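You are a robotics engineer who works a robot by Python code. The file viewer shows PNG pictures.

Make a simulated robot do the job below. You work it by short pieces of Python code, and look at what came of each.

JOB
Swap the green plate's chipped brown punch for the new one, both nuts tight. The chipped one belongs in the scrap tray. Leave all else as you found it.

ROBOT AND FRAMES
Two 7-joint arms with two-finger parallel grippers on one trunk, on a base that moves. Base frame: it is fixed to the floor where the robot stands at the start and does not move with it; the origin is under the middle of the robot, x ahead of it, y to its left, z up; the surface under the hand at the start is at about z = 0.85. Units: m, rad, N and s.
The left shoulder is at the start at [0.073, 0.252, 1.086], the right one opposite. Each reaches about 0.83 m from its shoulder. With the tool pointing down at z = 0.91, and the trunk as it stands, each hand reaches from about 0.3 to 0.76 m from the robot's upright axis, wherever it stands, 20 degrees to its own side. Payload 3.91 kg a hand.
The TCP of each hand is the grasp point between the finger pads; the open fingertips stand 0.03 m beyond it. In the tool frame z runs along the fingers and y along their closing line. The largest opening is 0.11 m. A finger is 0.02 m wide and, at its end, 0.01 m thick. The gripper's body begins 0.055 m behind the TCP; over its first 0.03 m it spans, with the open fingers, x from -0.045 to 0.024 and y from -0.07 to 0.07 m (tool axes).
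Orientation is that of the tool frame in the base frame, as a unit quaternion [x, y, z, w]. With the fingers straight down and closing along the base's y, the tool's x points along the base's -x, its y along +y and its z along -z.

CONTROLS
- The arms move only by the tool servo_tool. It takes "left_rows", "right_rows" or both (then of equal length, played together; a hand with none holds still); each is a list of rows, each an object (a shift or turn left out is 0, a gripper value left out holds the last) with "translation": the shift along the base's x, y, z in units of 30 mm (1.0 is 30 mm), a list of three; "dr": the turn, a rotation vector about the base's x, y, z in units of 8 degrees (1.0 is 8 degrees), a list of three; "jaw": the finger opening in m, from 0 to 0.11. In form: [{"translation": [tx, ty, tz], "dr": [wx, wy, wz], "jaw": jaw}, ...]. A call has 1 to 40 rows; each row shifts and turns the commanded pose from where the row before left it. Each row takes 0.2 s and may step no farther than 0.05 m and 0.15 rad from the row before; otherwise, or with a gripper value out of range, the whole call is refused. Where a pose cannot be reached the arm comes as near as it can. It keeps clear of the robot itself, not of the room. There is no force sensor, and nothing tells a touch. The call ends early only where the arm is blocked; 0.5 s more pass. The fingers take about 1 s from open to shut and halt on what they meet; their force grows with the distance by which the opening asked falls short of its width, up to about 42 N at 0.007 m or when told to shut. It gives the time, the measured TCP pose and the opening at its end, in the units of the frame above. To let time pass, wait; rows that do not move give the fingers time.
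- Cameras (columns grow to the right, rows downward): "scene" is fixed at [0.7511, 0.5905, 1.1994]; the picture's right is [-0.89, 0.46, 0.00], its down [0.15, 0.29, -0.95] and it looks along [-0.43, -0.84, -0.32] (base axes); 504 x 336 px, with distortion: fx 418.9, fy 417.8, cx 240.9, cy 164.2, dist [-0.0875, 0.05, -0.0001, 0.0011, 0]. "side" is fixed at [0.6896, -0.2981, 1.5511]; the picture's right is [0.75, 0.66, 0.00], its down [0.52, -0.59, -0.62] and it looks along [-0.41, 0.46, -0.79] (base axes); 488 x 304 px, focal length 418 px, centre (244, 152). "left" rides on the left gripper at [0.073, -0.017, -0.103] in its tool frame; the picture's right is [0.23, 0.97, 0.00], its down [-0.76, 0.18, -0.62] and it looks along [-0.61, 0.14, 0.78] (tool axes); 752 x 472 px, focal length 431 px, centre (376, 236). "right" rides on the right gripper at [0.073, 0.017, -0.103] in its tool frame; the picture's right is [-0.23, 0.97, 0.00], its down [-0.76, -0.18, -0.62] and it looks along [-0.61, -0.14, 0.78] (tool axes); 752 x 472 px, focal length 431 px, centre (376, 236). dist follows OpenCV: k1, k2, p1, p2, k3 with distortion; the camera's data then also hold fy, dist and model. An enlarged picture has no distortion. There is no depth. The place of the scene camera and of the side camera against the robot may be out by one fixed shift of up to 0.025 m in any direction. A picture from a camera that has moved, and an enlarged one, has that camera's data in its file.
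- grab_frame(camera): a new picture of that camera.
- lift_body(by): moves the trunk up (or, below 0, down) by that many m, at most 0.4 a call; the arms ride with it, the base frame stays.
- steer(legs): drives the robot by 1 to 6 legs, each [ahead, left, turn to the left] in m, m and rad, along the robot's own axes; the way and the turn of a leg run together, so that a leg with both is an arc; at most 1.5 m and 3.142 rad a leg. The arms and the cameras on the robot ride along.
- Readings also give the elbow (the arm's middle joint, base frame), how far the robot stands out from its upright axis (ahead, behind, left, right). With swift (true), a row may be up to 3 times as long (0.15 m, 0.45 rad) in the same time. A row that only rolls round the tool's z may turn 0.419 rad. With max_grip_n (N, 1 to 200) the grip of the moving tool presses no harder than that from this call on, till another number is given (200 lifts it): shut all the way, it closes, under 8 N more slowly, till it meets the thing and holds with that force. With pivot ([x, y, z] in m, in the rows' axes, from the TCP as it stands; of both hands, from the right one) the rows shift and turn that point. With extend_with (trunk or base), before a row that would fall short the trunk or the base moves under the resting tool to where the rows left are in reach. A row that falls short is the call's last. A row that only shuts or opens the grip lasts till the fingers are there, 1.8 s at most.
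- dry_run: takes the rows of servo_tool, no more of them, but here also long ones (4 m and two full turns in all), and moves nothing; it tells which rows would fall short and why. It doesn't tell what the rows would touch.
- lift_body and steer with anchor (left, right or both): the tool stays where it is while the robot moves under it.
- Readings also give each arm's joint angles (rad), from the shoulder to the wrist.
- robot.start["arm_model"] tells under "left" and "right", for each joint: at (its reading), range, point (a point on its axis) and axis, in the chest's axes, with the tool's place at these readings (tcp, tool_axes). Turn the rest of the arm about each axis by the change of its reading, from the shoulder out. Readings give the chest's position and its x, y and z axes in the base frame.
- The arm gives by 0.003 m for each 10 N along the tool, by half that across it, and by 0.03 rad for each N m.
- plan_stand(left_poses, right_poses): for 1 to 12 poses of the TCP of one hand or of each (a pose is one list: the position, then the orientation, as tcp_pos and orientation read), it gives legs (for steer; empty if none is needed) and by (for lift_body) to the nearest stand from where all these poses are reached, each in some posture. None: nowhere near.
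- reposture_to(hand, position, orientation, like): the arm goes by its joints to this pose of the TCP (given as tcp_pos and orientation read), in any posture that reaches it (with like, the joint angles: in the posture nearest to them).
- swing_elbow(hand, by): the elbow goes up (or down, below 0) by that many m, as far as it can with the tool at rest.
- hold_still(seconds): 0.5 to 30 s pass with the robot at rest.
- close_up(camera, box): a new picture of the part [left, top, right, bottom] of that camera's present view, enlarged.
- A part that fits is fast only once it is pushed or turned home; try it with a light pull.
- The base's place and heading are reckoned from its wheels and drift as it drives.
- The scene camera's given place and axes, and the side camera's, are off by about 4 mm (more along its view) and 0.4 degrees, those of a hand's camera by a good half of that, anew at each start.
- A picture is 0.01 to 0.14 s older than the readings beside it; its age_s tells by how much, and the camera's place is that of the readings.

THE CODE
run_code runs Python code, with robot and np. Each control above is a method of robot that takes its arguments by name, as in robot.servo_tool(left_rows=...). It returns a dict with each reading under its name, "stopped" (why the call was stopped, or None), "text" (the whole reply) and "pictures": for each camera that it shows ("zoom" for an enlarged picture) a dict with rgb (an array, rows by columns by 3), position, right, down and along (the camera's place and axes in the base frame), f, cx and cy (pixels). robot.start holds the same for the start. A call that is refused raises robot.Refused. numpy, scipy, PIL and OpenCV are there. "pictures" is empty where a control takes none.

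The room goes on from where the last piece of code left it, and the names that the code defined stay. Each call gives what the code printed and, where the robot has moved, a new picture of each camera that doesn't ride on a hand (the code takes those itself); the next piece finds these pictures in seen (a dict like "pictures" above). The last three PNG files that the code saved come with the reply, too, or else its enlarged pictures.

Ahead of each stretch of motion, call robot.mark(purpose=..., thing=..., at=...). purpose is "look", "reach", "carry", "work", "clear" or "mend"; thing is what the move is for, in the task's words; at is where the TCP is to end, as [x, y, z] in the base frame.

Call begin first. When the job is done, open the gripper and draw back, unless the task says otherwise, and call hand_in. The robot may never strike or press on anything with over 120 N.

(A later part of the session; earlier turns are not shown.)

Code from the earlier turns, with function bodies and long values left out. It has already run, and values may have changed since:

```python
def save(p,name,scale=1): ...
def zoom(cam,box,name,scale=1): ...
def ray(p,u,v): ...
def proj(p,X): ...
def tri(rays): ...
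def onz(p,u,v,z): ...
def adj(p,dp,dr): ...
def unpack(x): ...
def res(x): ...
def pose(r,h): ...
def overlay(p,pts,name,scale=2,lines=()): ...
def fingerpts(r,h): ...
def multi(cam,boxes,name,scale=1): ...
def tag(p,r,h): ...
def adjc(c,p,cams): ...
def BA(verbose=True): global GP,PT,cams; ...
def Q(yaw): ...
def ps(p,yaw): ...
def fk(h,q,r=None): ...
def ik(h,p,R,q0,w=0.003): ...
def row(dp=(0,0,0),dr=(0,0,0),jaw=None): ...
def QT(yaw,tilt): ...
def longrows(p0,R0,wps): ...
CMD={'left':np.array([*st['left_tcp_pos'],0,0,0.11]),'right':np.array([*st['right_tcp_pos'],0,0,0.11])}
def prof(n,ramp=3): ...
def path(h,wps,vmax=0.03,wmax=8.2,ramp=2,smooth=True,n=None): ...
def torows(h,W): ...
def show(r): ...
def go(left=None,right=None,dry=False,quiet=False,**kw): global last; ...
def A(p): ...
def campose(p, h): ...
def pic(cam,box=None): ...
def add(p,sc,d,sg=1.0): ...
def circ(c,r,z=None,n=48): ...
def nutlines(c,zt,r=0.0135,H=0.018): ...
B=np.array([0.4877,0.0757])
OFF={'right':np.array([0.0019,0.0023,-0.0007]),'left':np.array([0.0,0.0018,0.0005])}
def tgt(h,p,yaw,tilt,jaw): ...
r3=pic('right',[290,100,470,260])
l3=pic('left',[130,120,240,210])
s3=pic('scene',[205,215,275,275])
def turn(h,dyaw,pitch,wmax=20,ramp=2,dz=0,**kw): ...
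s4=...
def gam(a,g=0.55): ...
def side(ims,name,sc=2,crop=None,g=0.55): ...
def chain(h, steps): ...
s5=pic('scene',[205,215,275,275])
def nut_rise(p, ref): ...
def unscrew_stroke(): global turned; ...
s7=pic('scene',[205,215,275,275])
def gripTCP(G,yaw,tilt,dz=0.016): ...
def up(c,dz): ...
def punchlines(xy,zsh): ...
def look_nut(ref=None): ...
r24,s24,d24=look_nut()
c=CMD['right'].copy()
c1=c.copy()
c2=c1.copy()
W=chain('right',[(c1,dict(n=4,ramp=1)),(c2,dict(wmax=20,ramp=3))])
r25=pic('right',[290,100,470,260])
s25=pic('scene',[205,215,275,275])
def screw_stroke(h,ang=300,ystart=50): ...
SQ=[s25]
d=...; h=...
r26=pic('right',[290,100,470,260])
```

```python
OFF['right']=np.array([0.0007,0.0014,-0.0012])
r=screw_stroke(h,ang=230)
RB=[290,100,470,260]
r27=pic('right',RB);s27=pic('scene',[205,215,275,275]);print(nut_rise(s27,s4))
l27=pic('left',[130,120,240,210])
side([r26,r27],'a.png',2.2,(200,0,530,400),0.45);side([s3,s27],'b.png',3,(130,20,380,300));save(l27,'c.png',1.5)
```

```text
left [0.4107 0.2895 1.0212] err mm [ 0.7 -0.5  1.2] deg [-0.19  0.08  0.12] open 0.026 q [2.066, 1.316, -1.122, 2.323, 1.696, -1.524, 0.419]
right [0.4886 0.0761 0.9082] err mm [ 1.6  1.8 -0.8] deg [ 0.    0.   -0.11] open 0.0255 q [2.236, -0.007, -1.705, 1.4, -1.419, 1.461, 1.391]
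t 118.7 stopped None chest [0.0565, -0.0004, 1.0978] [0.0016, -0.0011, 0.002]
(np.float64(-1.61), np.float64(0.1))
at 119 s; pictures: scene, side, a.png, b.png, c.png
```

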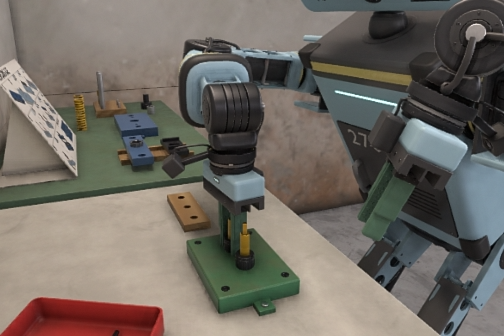

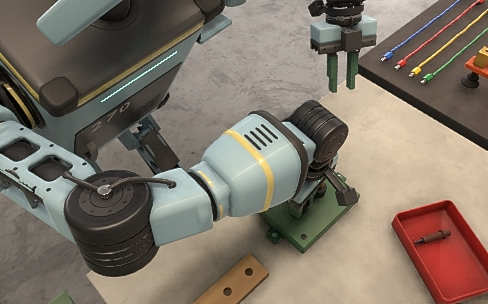

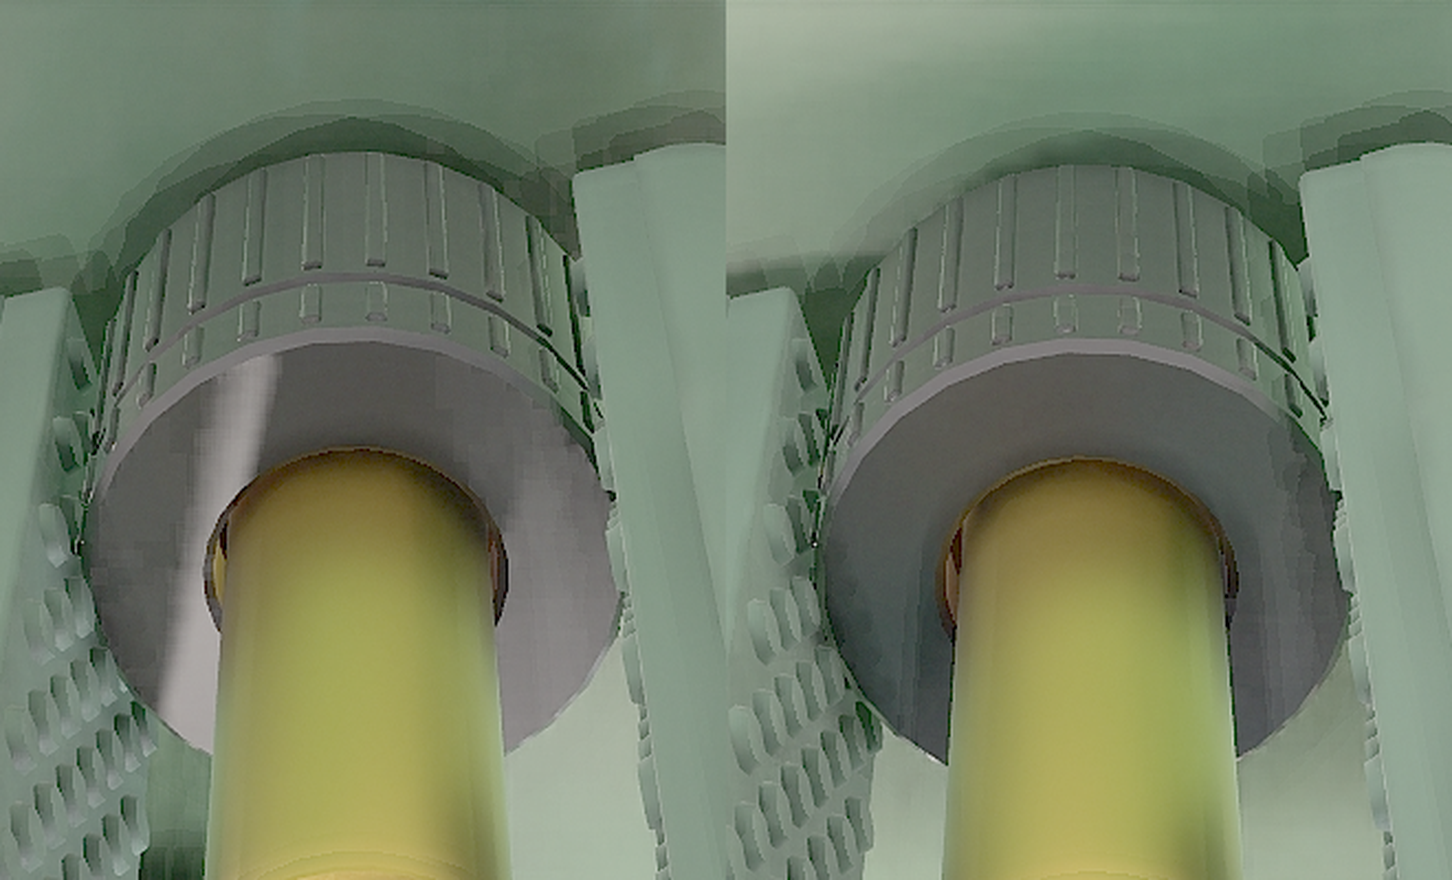

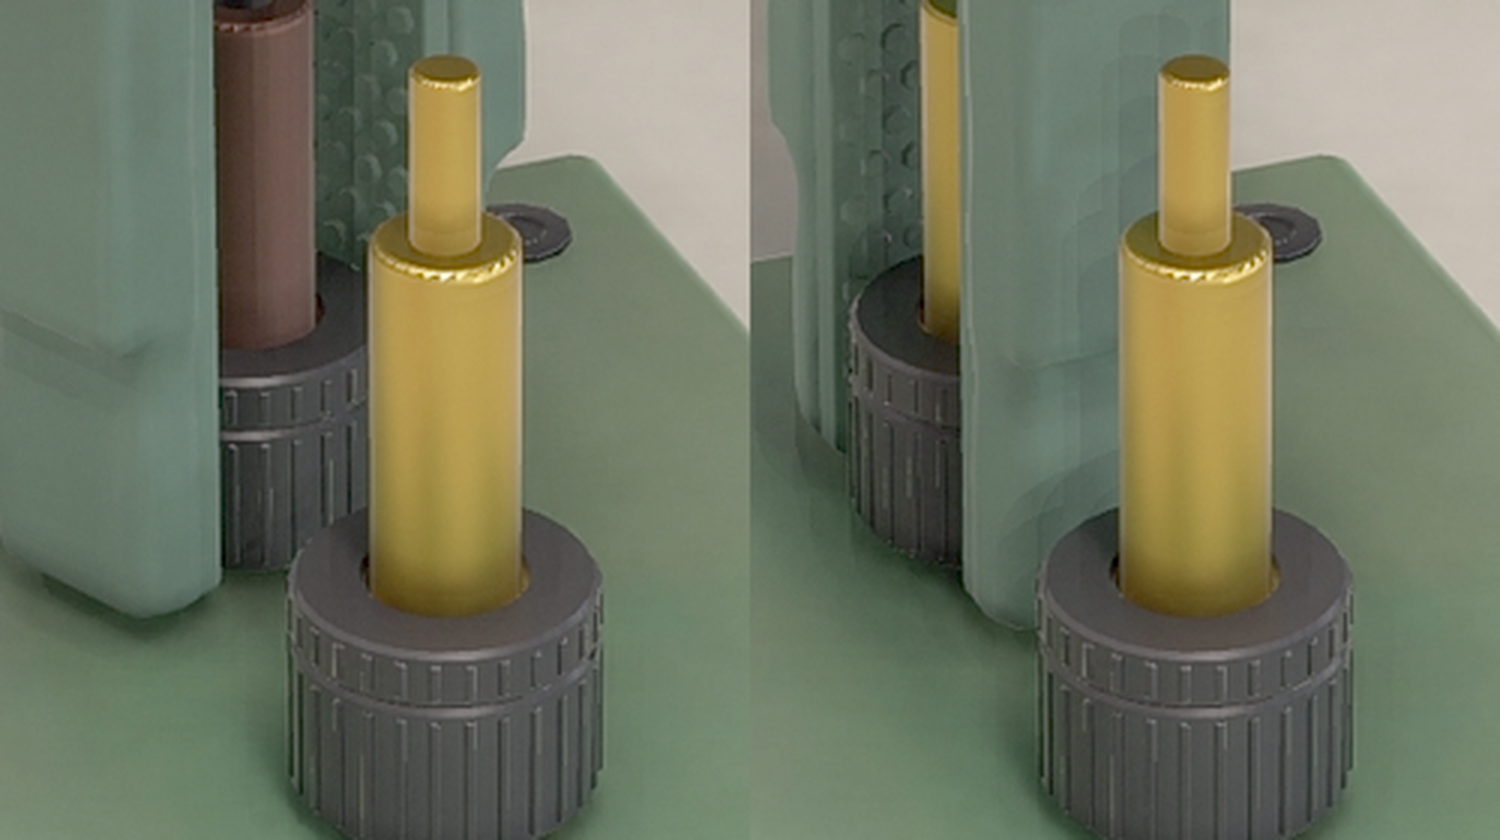

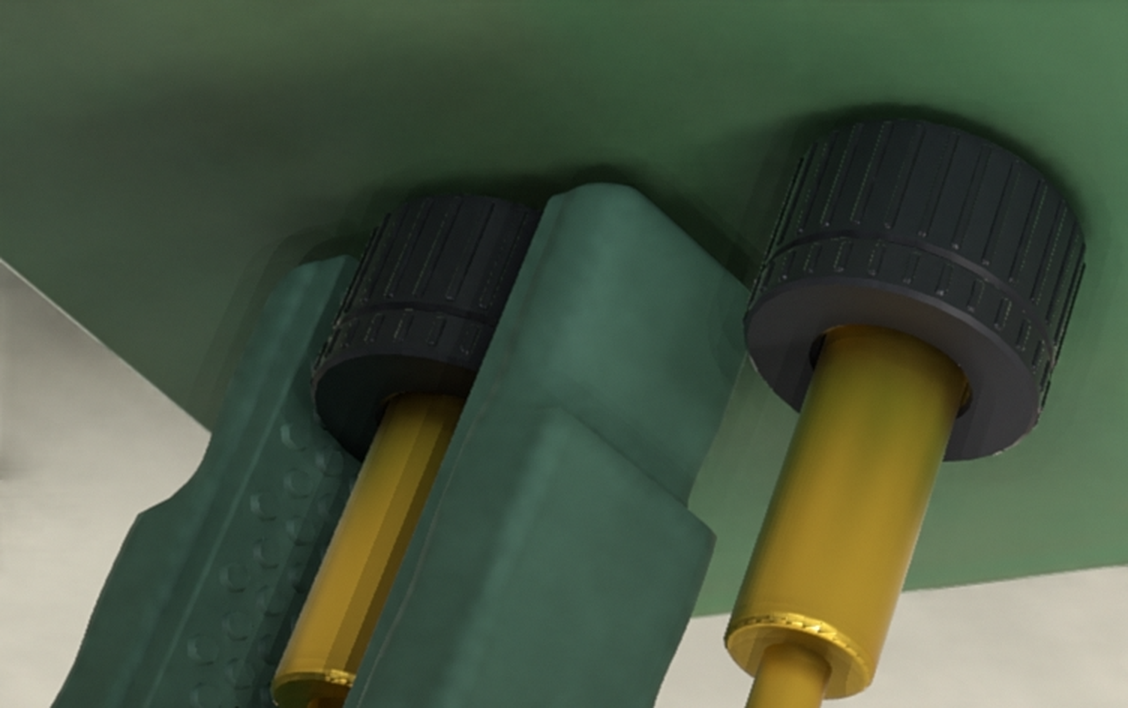

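```python
robot.mark(purpose='work',thing='nut of the new punch (tighten)',at=[*B,0.908])
c=CMD['right'].copy();c[3]-=20
r=go(right=path('right',[c],wmax=5,ramp=1))
r28=pic('right',RB);s28=pic('scene',[205,215,275,275])
print((r28['tR']*Q(c[3]).inv()).as_rotvec(degrees=True).round(2))
side([r27,r28],'a.png',2.2,(200,0,530,400),0.45);side([s27,s28],'b.png',3,(130,20,380,300))
```

```text
left [0.4107 0.2894 1.0211] err mm [ 0.7 -0.6  1.1] deg [-0.05  0.15  0.13] open 0.026 q [2.066, 1.316, -1.122, 2.323, 1.696, -1.524, 0.419]
right [0.4887 0.0759 0.9081] err mm [ 1.7  1.6 -0.9] deg [-0.11  0.02  0.3 ] open 0.0254 q [2.244, -0.007, -1.716, 1.4, -1.408, 1.452, 1.731]
t 120.2 stopped None chest [0.0565, -0.0004, 1.0978] [0.0016, -0.0011, 0.002]
[-0.18  0.13  0.13]
at 120 s; pictures: scene, side, a.png, b.png
```

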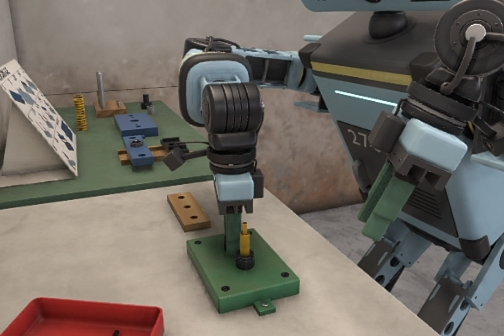

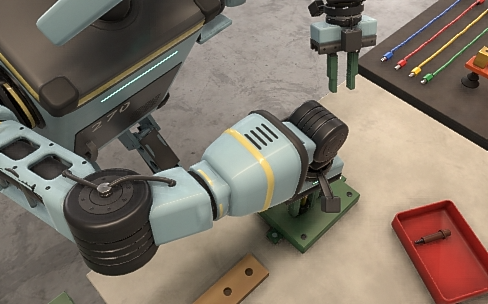

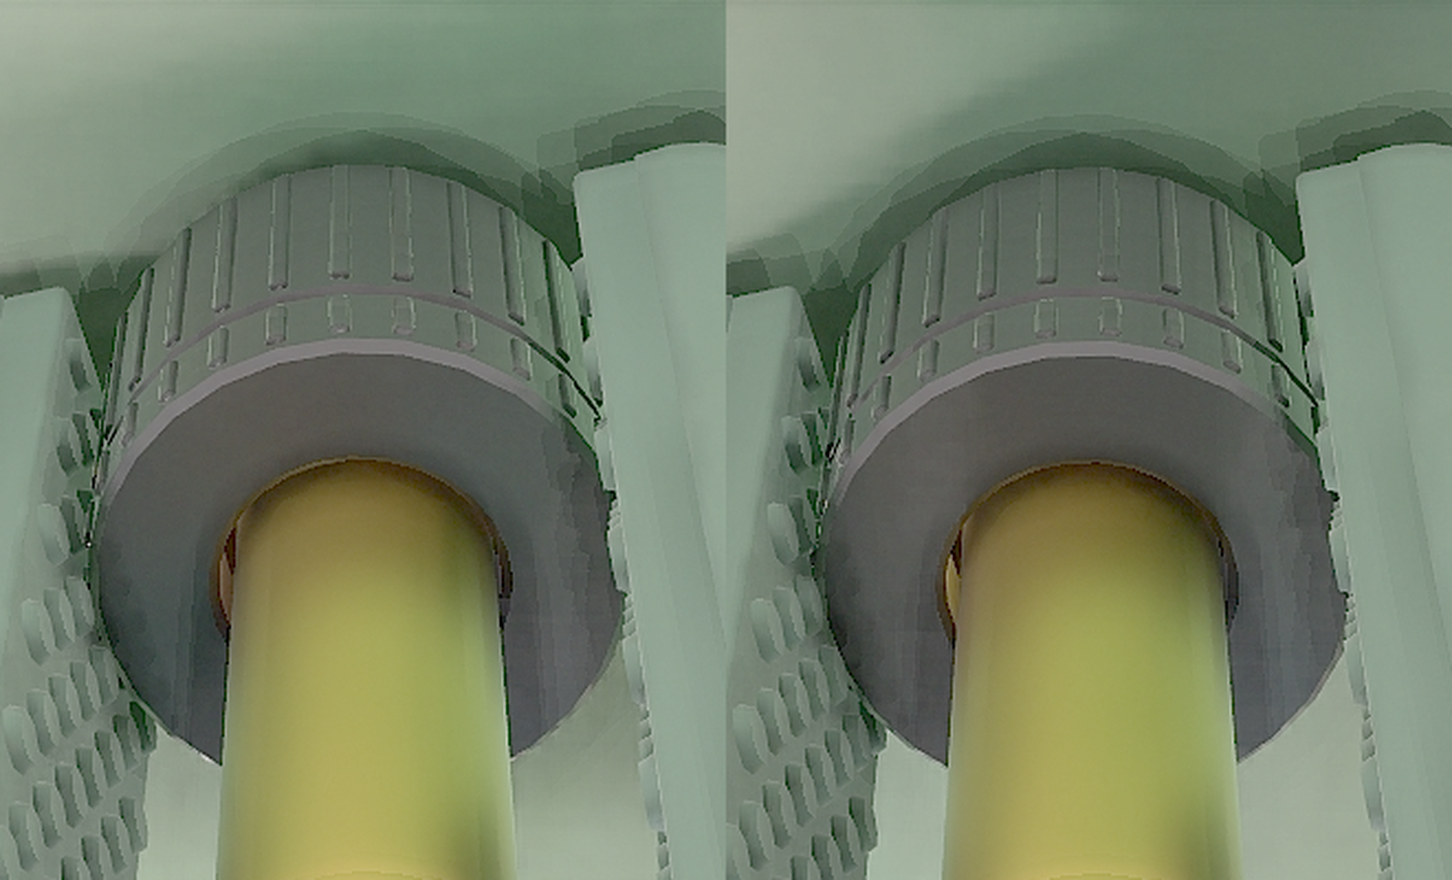

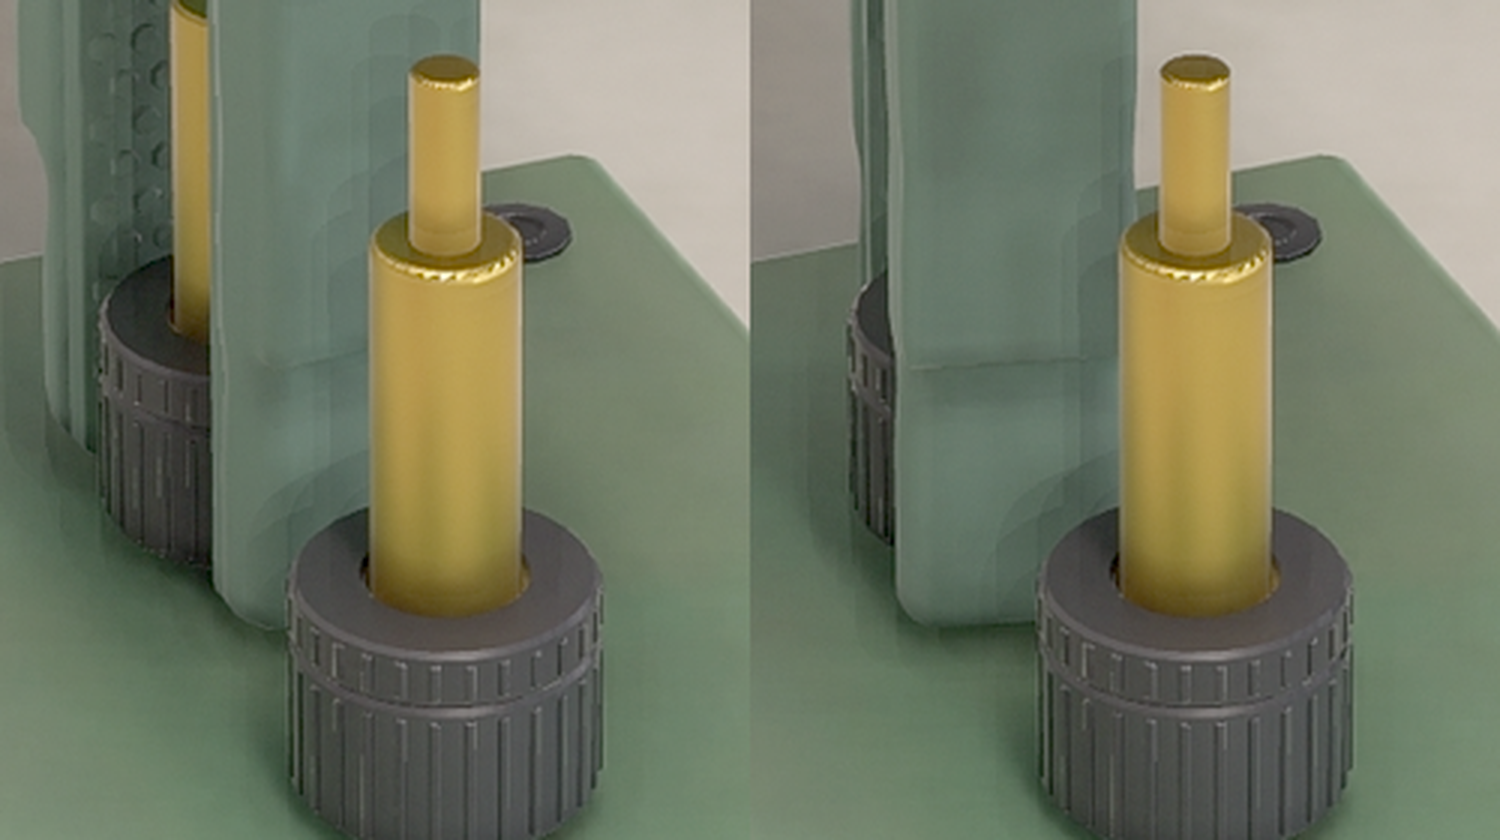

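```python
c=CMD['right'].copy();c[3]-=7
r=go(right=path('right',[c],n=3,ramp=1))
r29=pic('right',RB);s29=pic('scene',[205,215,275,275])
print((r29['tR']*Q(c[3]).inv()).as_rotvec(degrees=True).round(2))
side([r28,r29],'a.png',2.2,(200,0,530,400),0.45);side([s28,s29],'b.png',5,(140,90,240,230))
```

```text
left [0.4107 0.2894 1.0211] err mm [ 0.7 -0.6  1.1] deg [-0.05  0.15  0.13] open 0.026 q [2.066, 1.316, -1.122, 2.323, 1.696, -1.524, 0.419]
right [0.4887 0.0759 0.9081] err mm [ 1.7  1.6 -0.9] deg [0.   0.   0.65] open 0.0254 q [2.248, -0.009, -1.721, 1.4, -1.405, 1.449, 1.848]
t 121.1 stopped None chest [0.0566, -0.0004, 1.0978] [0.0016, -0.0011, 0.002]
[-0.21 -0.02  0.41]
at 121 s; pictures: scene, side, a.png, b.png
```

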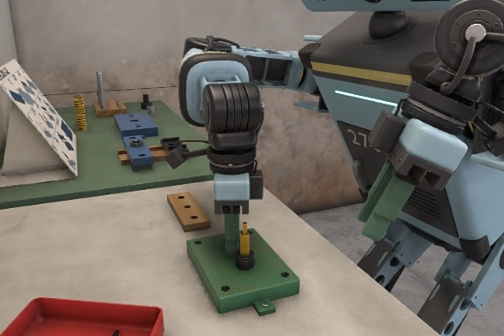

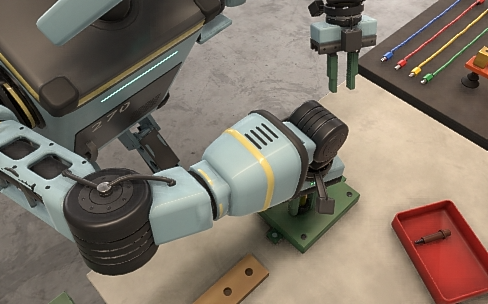

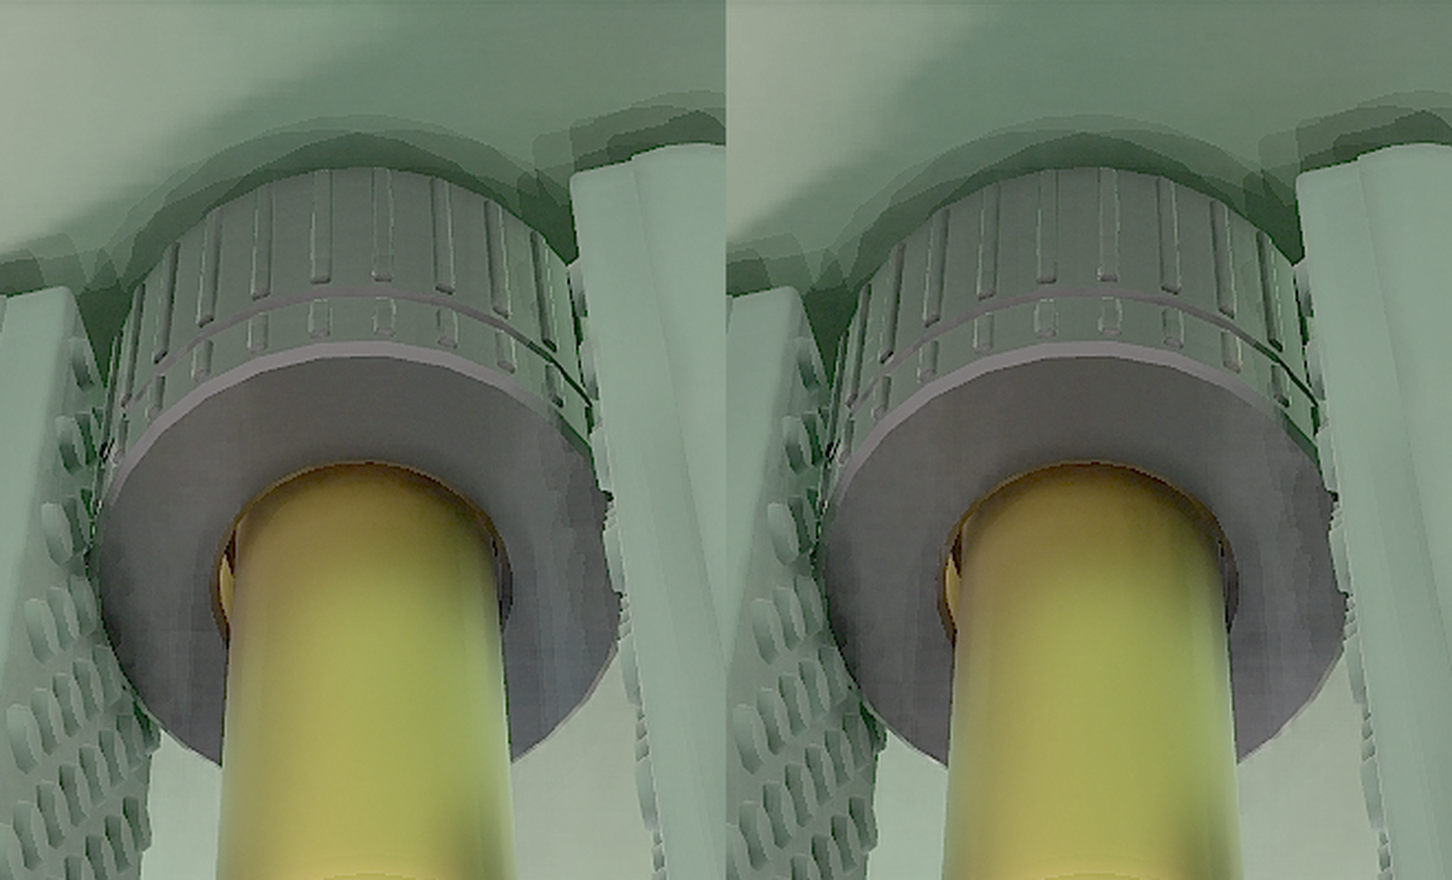

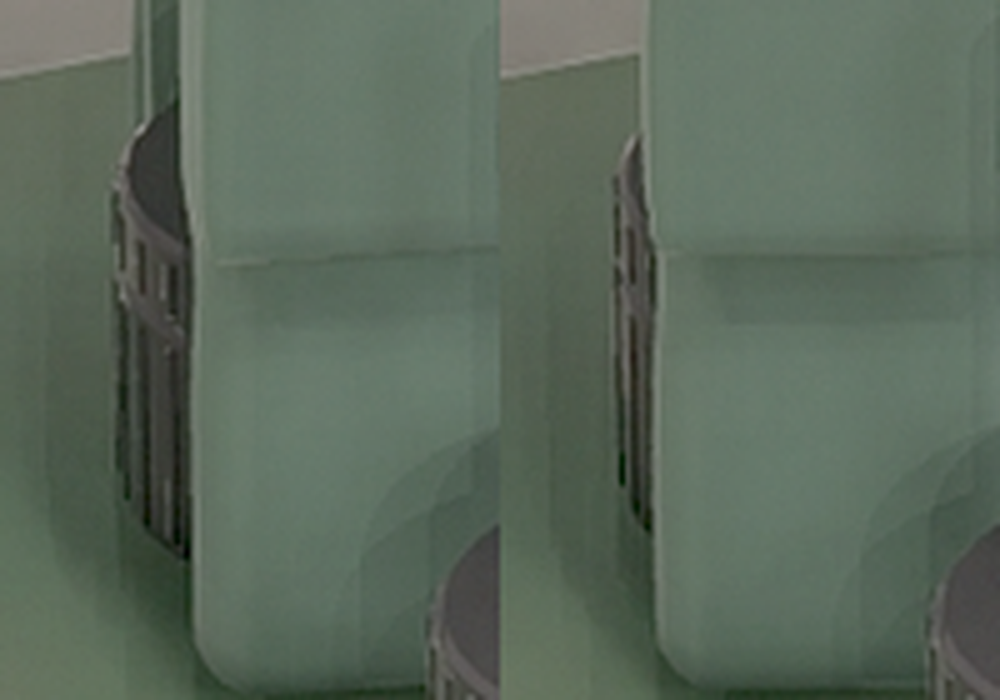

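```python
c=CMD['right'].copy();c[3]-=8
r=go(right=path('right',[c],n=3,ramp=1))
r30=pic('right',RB);s30=pic('scene',[205,215,275,275]);l30=pic('left',[130,120,240,210])
print((r30['tR']*Q(c[3]).inv()).as_rotvec(degrees=True).round(2))
side([r29,r30],'a.png',2.2,(200,0,530,400),0.45);side([l3,l30],'b.png',2.2,(190,100,520,340),0.5)
```

```text
left [0.4105 0.2894 1.0212] err mm [ 0.5 -0.6  1.2] deg [-0.09  0.02  0.11] open 0.026 q [2.066, 1.316, -1.122, 2.323, 1.696, -1.524, 0.419]
right [0.4884 0.0759 0.9081] err mm [ 1.4  1.6 -0.9] deg [-0.03 -0.11  0.81] open 0.0254 q [2.251, -0.009, -1.724, 1.401, -1.4, 1.443, 1.984]
t 122.0 stopped None chest [0.0564, -0.0005, 1.0978] [0.0016, -0.0011, 0.002]
[-0.    0.09  0.72]
at 122 s; pictures: scene, side, a.png, b.png
```

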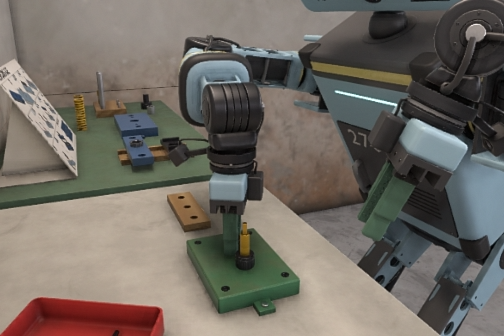

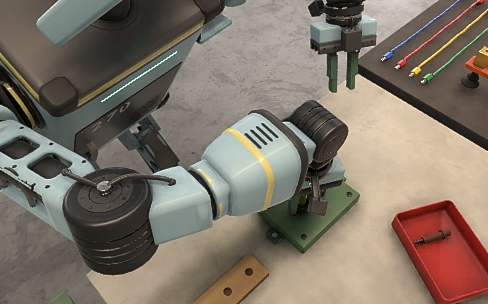

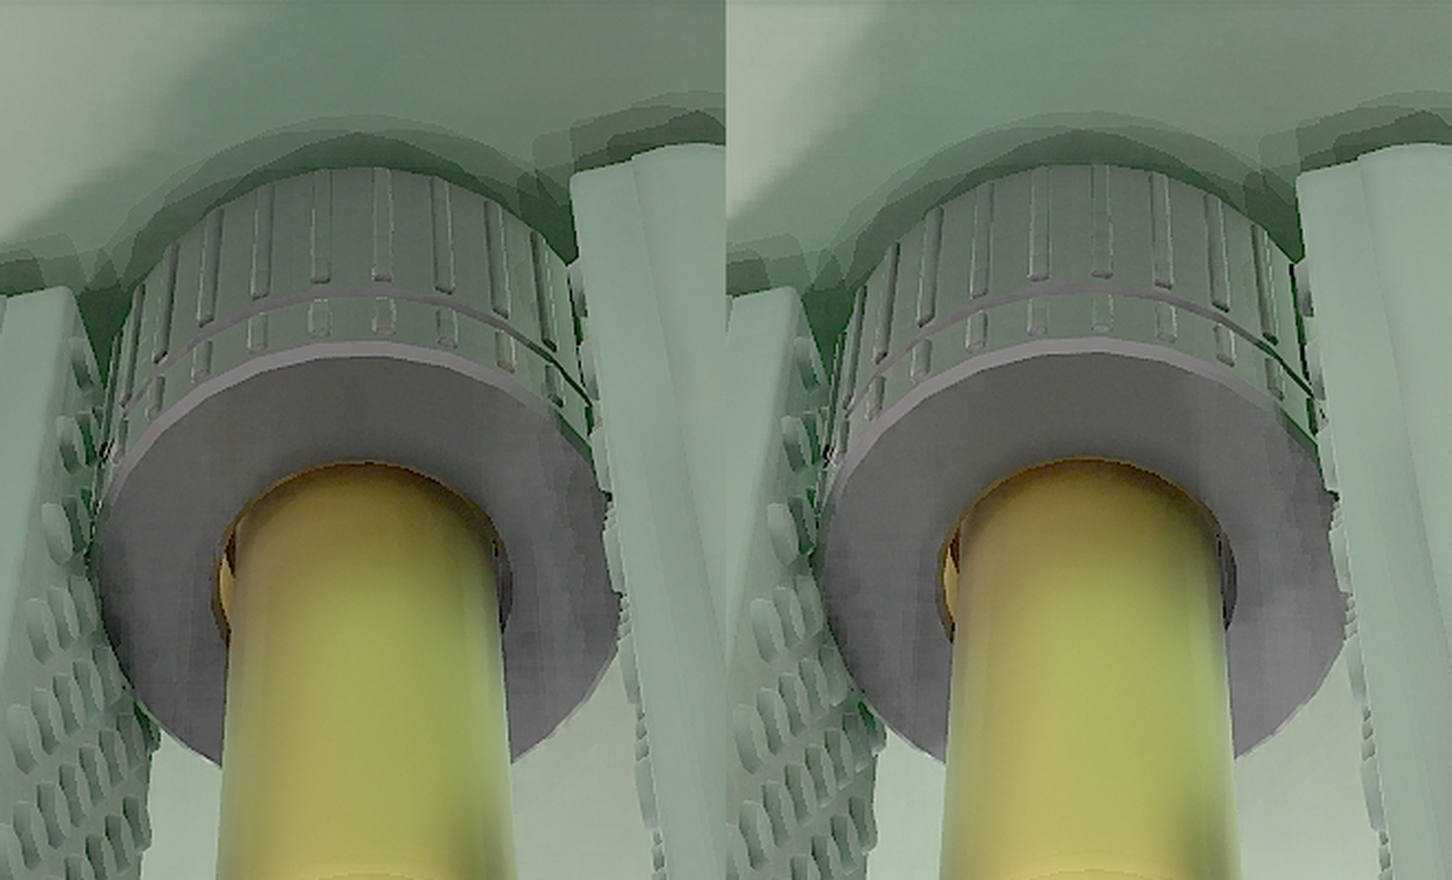

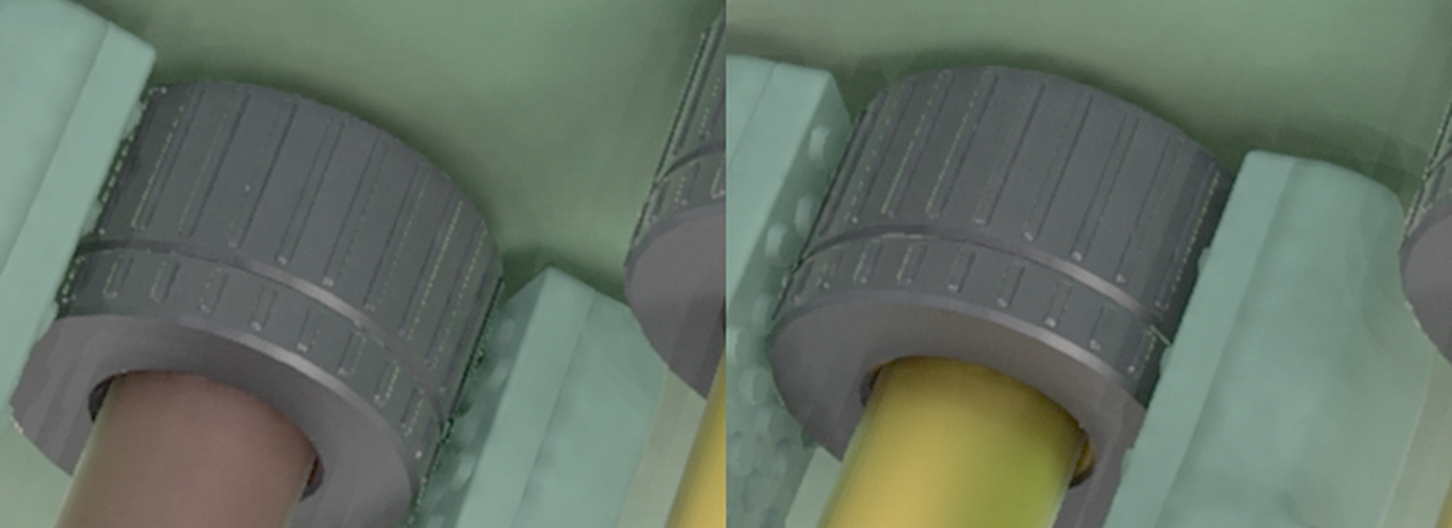

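```python
c=CMD['right'].copy();c[3]-=8
r=go(right=path('right',[c],n=3,ramp=1))
r31=pic('right',RB);s31=pic('scene',[205,215,275,275]);l31=pic('left',[130,120,240,210])
print((r31['tR']*Q(c[3]).inv()).as_rotvec(degrees=True).round(2))
side([r30,r31],'a.png',2.2,(200,0,530,400),0.45);side([l30,l31],'b.png',2.2,(190,100,520,340),0.5)
```

```text
left [0.4106 0.2896 1.0211] err mm [ 0.6 -0.4  1.1] deg [-0.16  0.18  0.11] open 0.026 q [2.066, 1.316, -1.122, 2.323, 1.696, -1.524, 0.419]
right [0.4883 0.0761 0.9081] err mm [ 1.3  1.8 -0.9] deg [0.   0.   0.91] open 0.0254 q [2.255, -0.009, -1.73, 1.401, -1.395, 1.44, 2.121]
t 122.9 stopped None chest [0.0565, -0.0003, 1.0978] [0.0016, -0.0011, 0.002]
[-0.1   0.19  0.87]
at 123 s; pictures: scene, side, a.png, b.png
```

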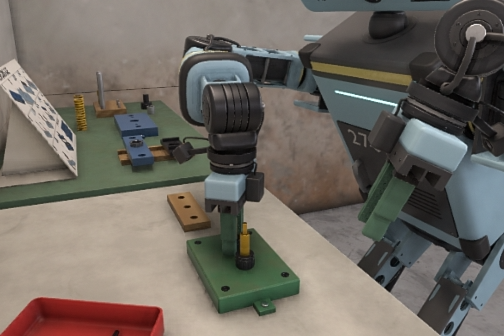

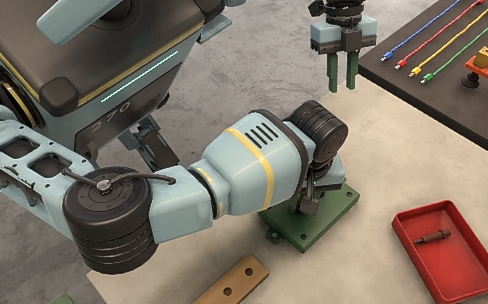

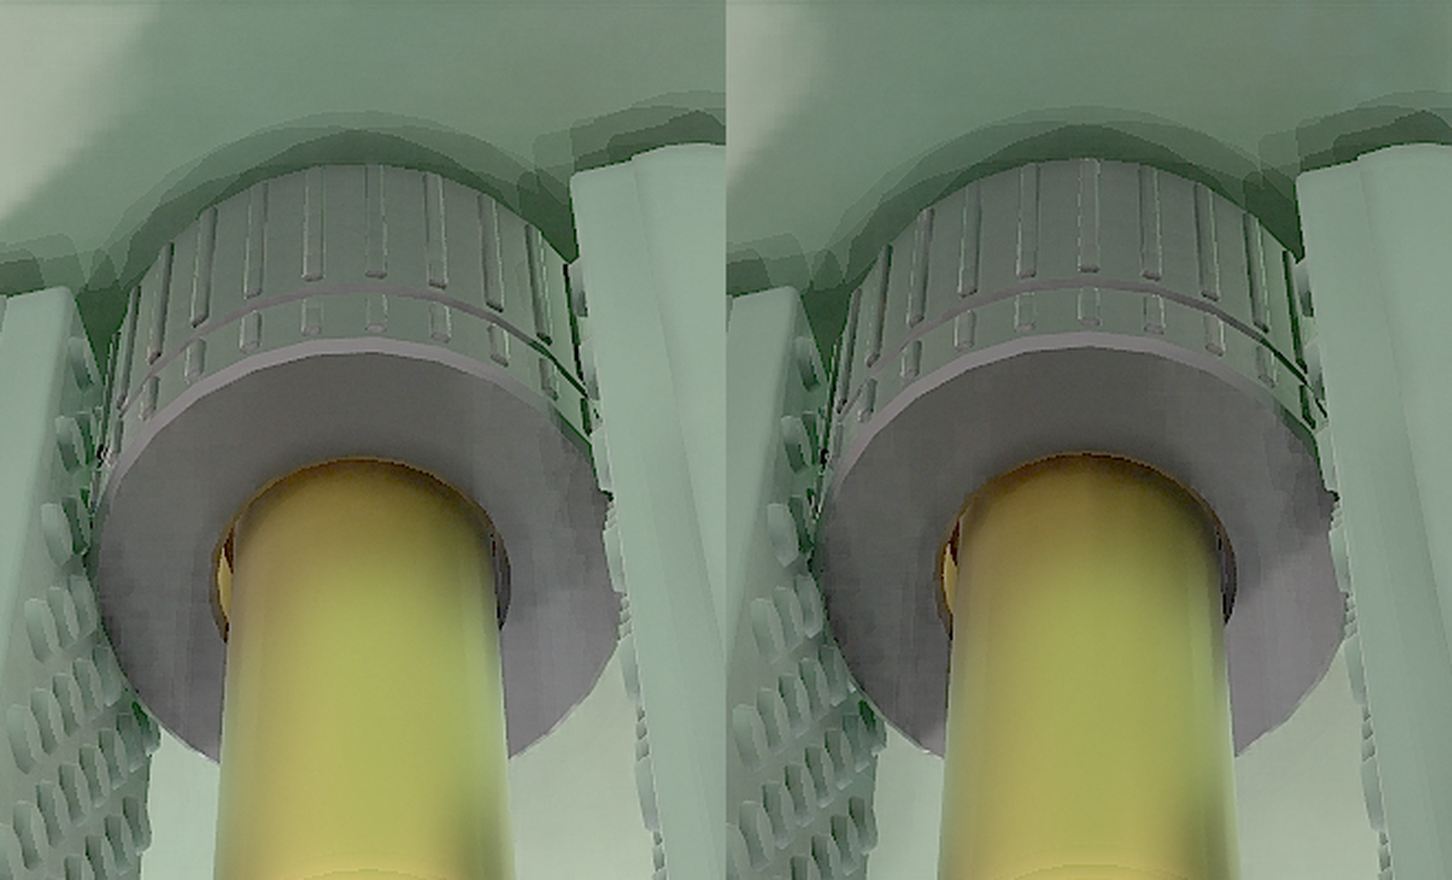

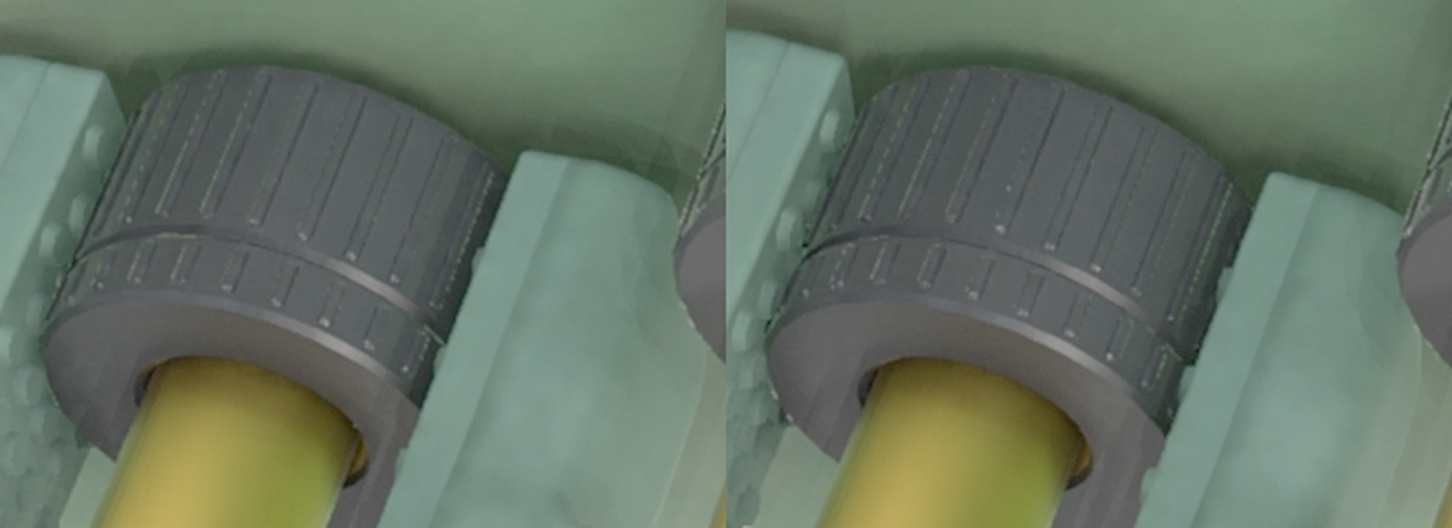

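```python
c=CMD['right'].copy();c[3]-=9
r=go(right=path('right',[c],n=3,ramp=1))
r32=pic('right',RB);s32=pic('scene',[205,215,275,275]);l32=pic('left',[130,120,240,210])
print((r32['tR']*Q(c[3]).inv()).as_rotvec(degrees=True).round(2),nut_rise(s32,s4))
side([r31,r32],'a.png',2.2,(200,0,530,400),0.45);side([l31,l32],'b.png',2.2,(190,100,520,340),0.5)
```

```text
left [0.4108 0.2894 1.0211] err mm [ 0.8 -0.6  1.1] deg [-0.07  0.16  0.24] open 0.026 q [2.066, 1.316, -1.122, 2.323, 1.696, -1.524, 0.419]
right [0.4886 0.0757 0.9081] err mm [ 1.6  1.4 -0.9] deg [0.05 0.1  0.92] open 0.0254 q [2.26, -0.009, -1.735, 1.401, -1.389, 1.435, 2.276]
t 124.2 stopped None chest [0.0563, 0.0003, 1.0985] [0.0016, -0.0011, 0.002]
[0.03 0.11 0.86] (np.float64(-0.65), np.float64(0.57))
at 124 s; pictures: scene, side, a.png, b.png
```

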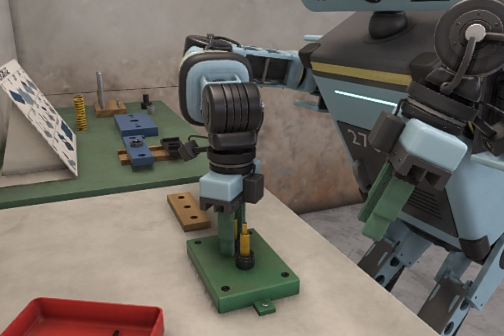

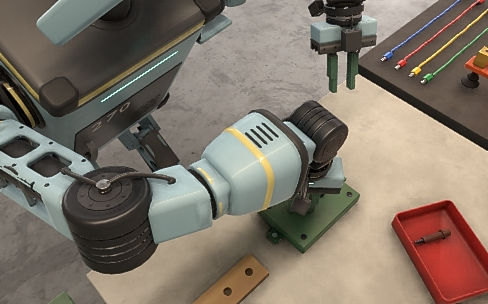

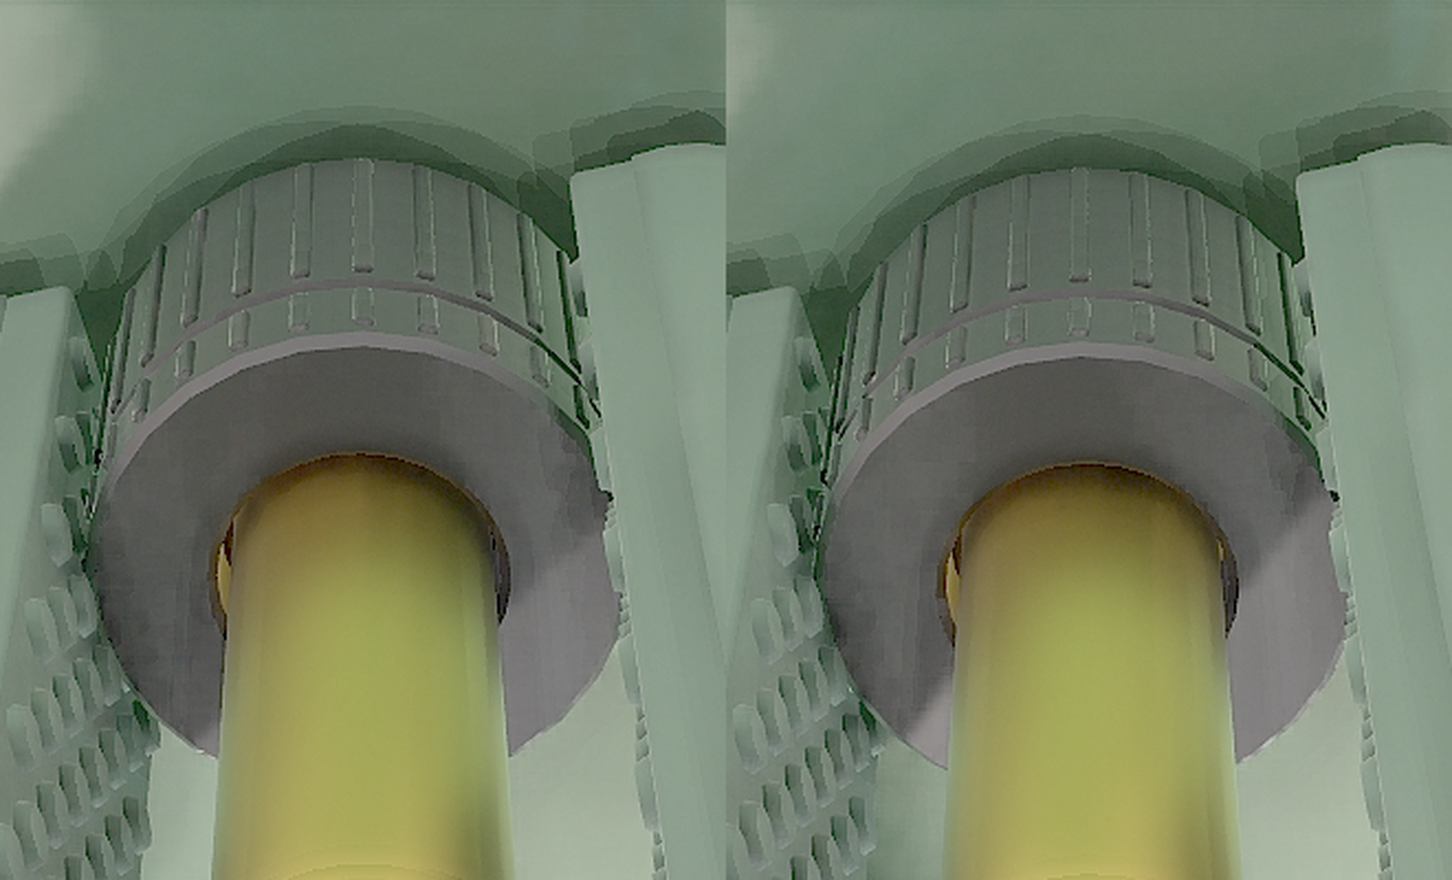

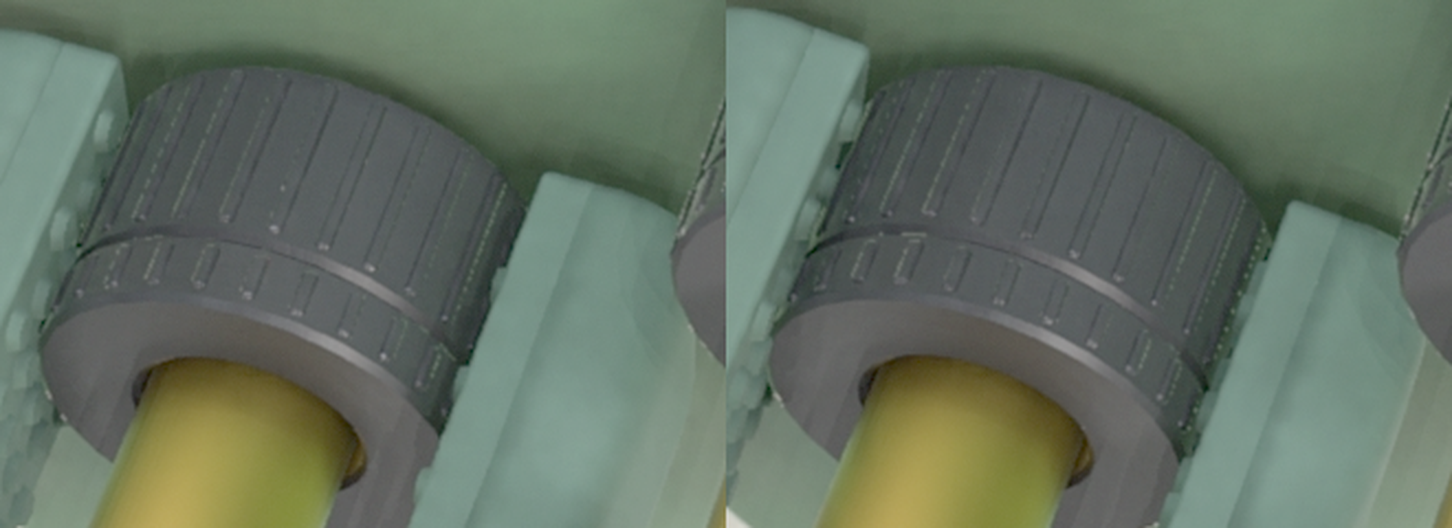

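```python
side([s3,s32],'a.png',6,(190,80,300,200),0.5)
def prof_shift(p,ref,cols,rows=(105,165),rng=(-3,12)):
    from scipy.ndimage import gaussian_filter1d as g1
    from scipy.interpolate import CubicSpline
    f=lambda q:g1(q['rgb'].astype(float).mean(2)[:,cols[0]:cols[1]].mean(1),0.7,order=1)
    a=f(ref);b=CubicSpline(np.arange(len(a)),f(p));y=np.arange(*rows);ss=np.arange(rng[0],rng[1],0.01)
    cc=[np.corrcoef(a[y],b(y-s))[0,1] for s in ss];i=int(np.argmax(cc))
    return round(float(ss[i]),2),round(float(cc[i]),3)
for cols in ((205,235),(225,248),(232,250)):
    print(cols,[ (n,prof_shift(p,s3,cols,(120,160))) for n,p in (('s4',s4),('s5',s5),('s7',s7),('q1',SQ[1]),('q2',SQ[2]),('q3',SQ[3]),('s31',s31),('s32',s32))])
```

```text
(205, 235) [('s4', (2.68, 0.989)), ('s5', (5.43, 0.991)), ('s7', (8.12, 0.992)), ('q1', (7.5, 0.988)), ('q2', (4.89, 0.992)), ('q3', (2.22, 0.988)), ('s31', (11.99, 0.248)), ('s32', (0.79, 0.937))]
(225, 248) [('s4', (2.71, 0.615)), ('s5', (5.24, 0.646)), ('s7', (7.92, 0.641)), ('q1', (7.65, 0.882)), ('q2', (4.83, 0.906)), ('q3', (2.28, 0.869)), ('s31', (0.05, 0.647)), ('s32', (0.17, 0.881))]
(232, 250) [('s4', (11.5, 0.569)), ('s5', (11.99, 0.331)), ('s7', (8.55, 0.318)), ('q1', (6.25, 0.72)), ('q2', (5.15, 0.885)), ('q3', (1.99, 0.862)), ('s31', (0.31, 0.734)), ('s32', (-0.71, 0.842))]
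at 124 s; pictures: a.png
```

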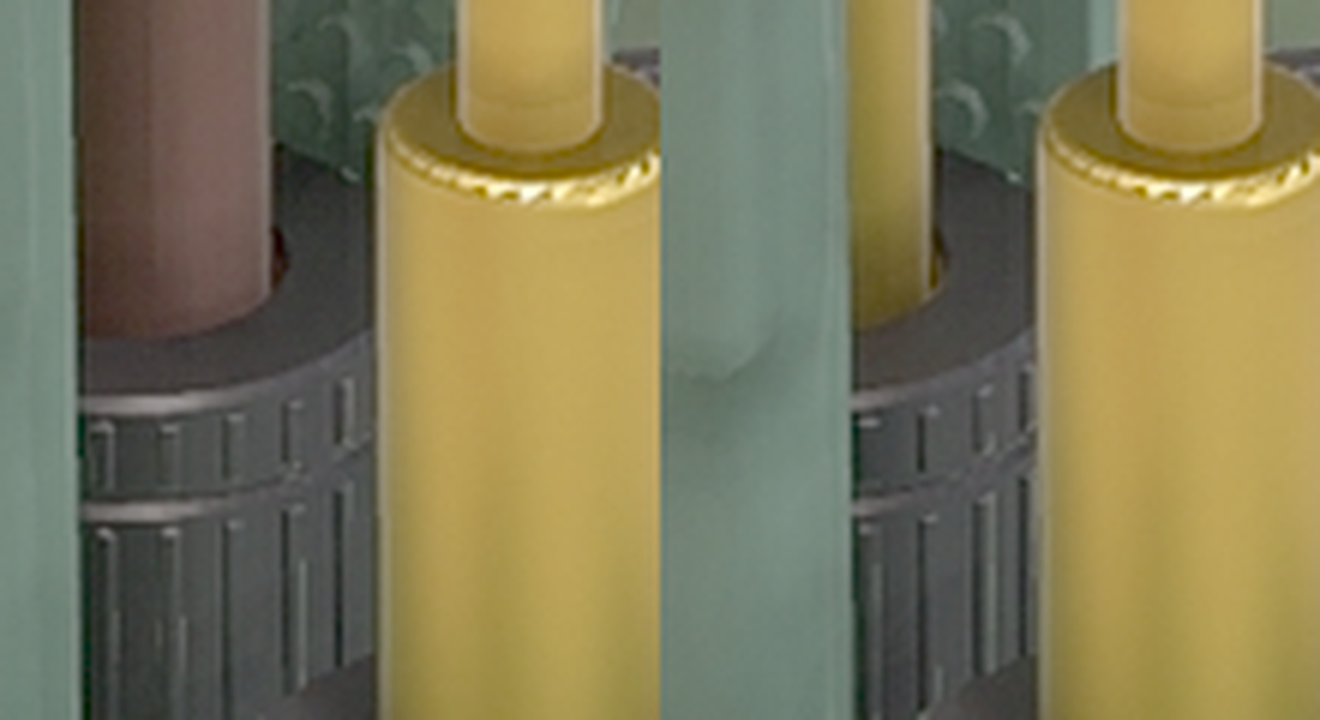

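```python
c=CMD['right'].copy();c[3]-=12
r=go(right=path('right',[c],n=4,ramp=1))
r33=pic('right',RB);s33=pic('scene',[205,215,275,275]);l33=pic('left',[130,120,240,210])
print(c[3],(r33['tR']*Q(c[3]).inv()).as_rotvec(degrees=True).round(2),[prof_shift(s33,s3,cols,(120,160)) for cols in ((210,235),(215,245))])
side([r32,r33],'a.png',2.2,(200,0,530,400),0.45);side([l32,l33],'b.png',2.2,(190,100,520,340),0.5);side([s32,s33],'c.png',6,(190,80,300,200),0.5)
```

```text
left [0.4105 0.2892 1.0214] err mm [ 0.5 -0.8  1.4] deg [-0.09  0.04  0.14] open 0.026 q [2.07, 1.316, -1.119, 2.323, 1.698, -1.527, 0.421]
right [0.4881 0.0766 0.9082] err mm [ 1.1  2.3 -0.8] deg [-0.13  0.22  0.56] open 0.0265 q [2.283, -0.017, -1.761, 1.395, -1.358, 1.417, 2.487]
t 125.4 stopped None chest [0.0553, -0.0, 1.0965] [0.0016, -0.0011, 0.002]
-244.0 [-0.17  0.28  0.4 ] [(-0.03, 0.987), (-0.04, 0.981)]
at 125 s; pictures: scene, side, a.png, b.png, c.png
```

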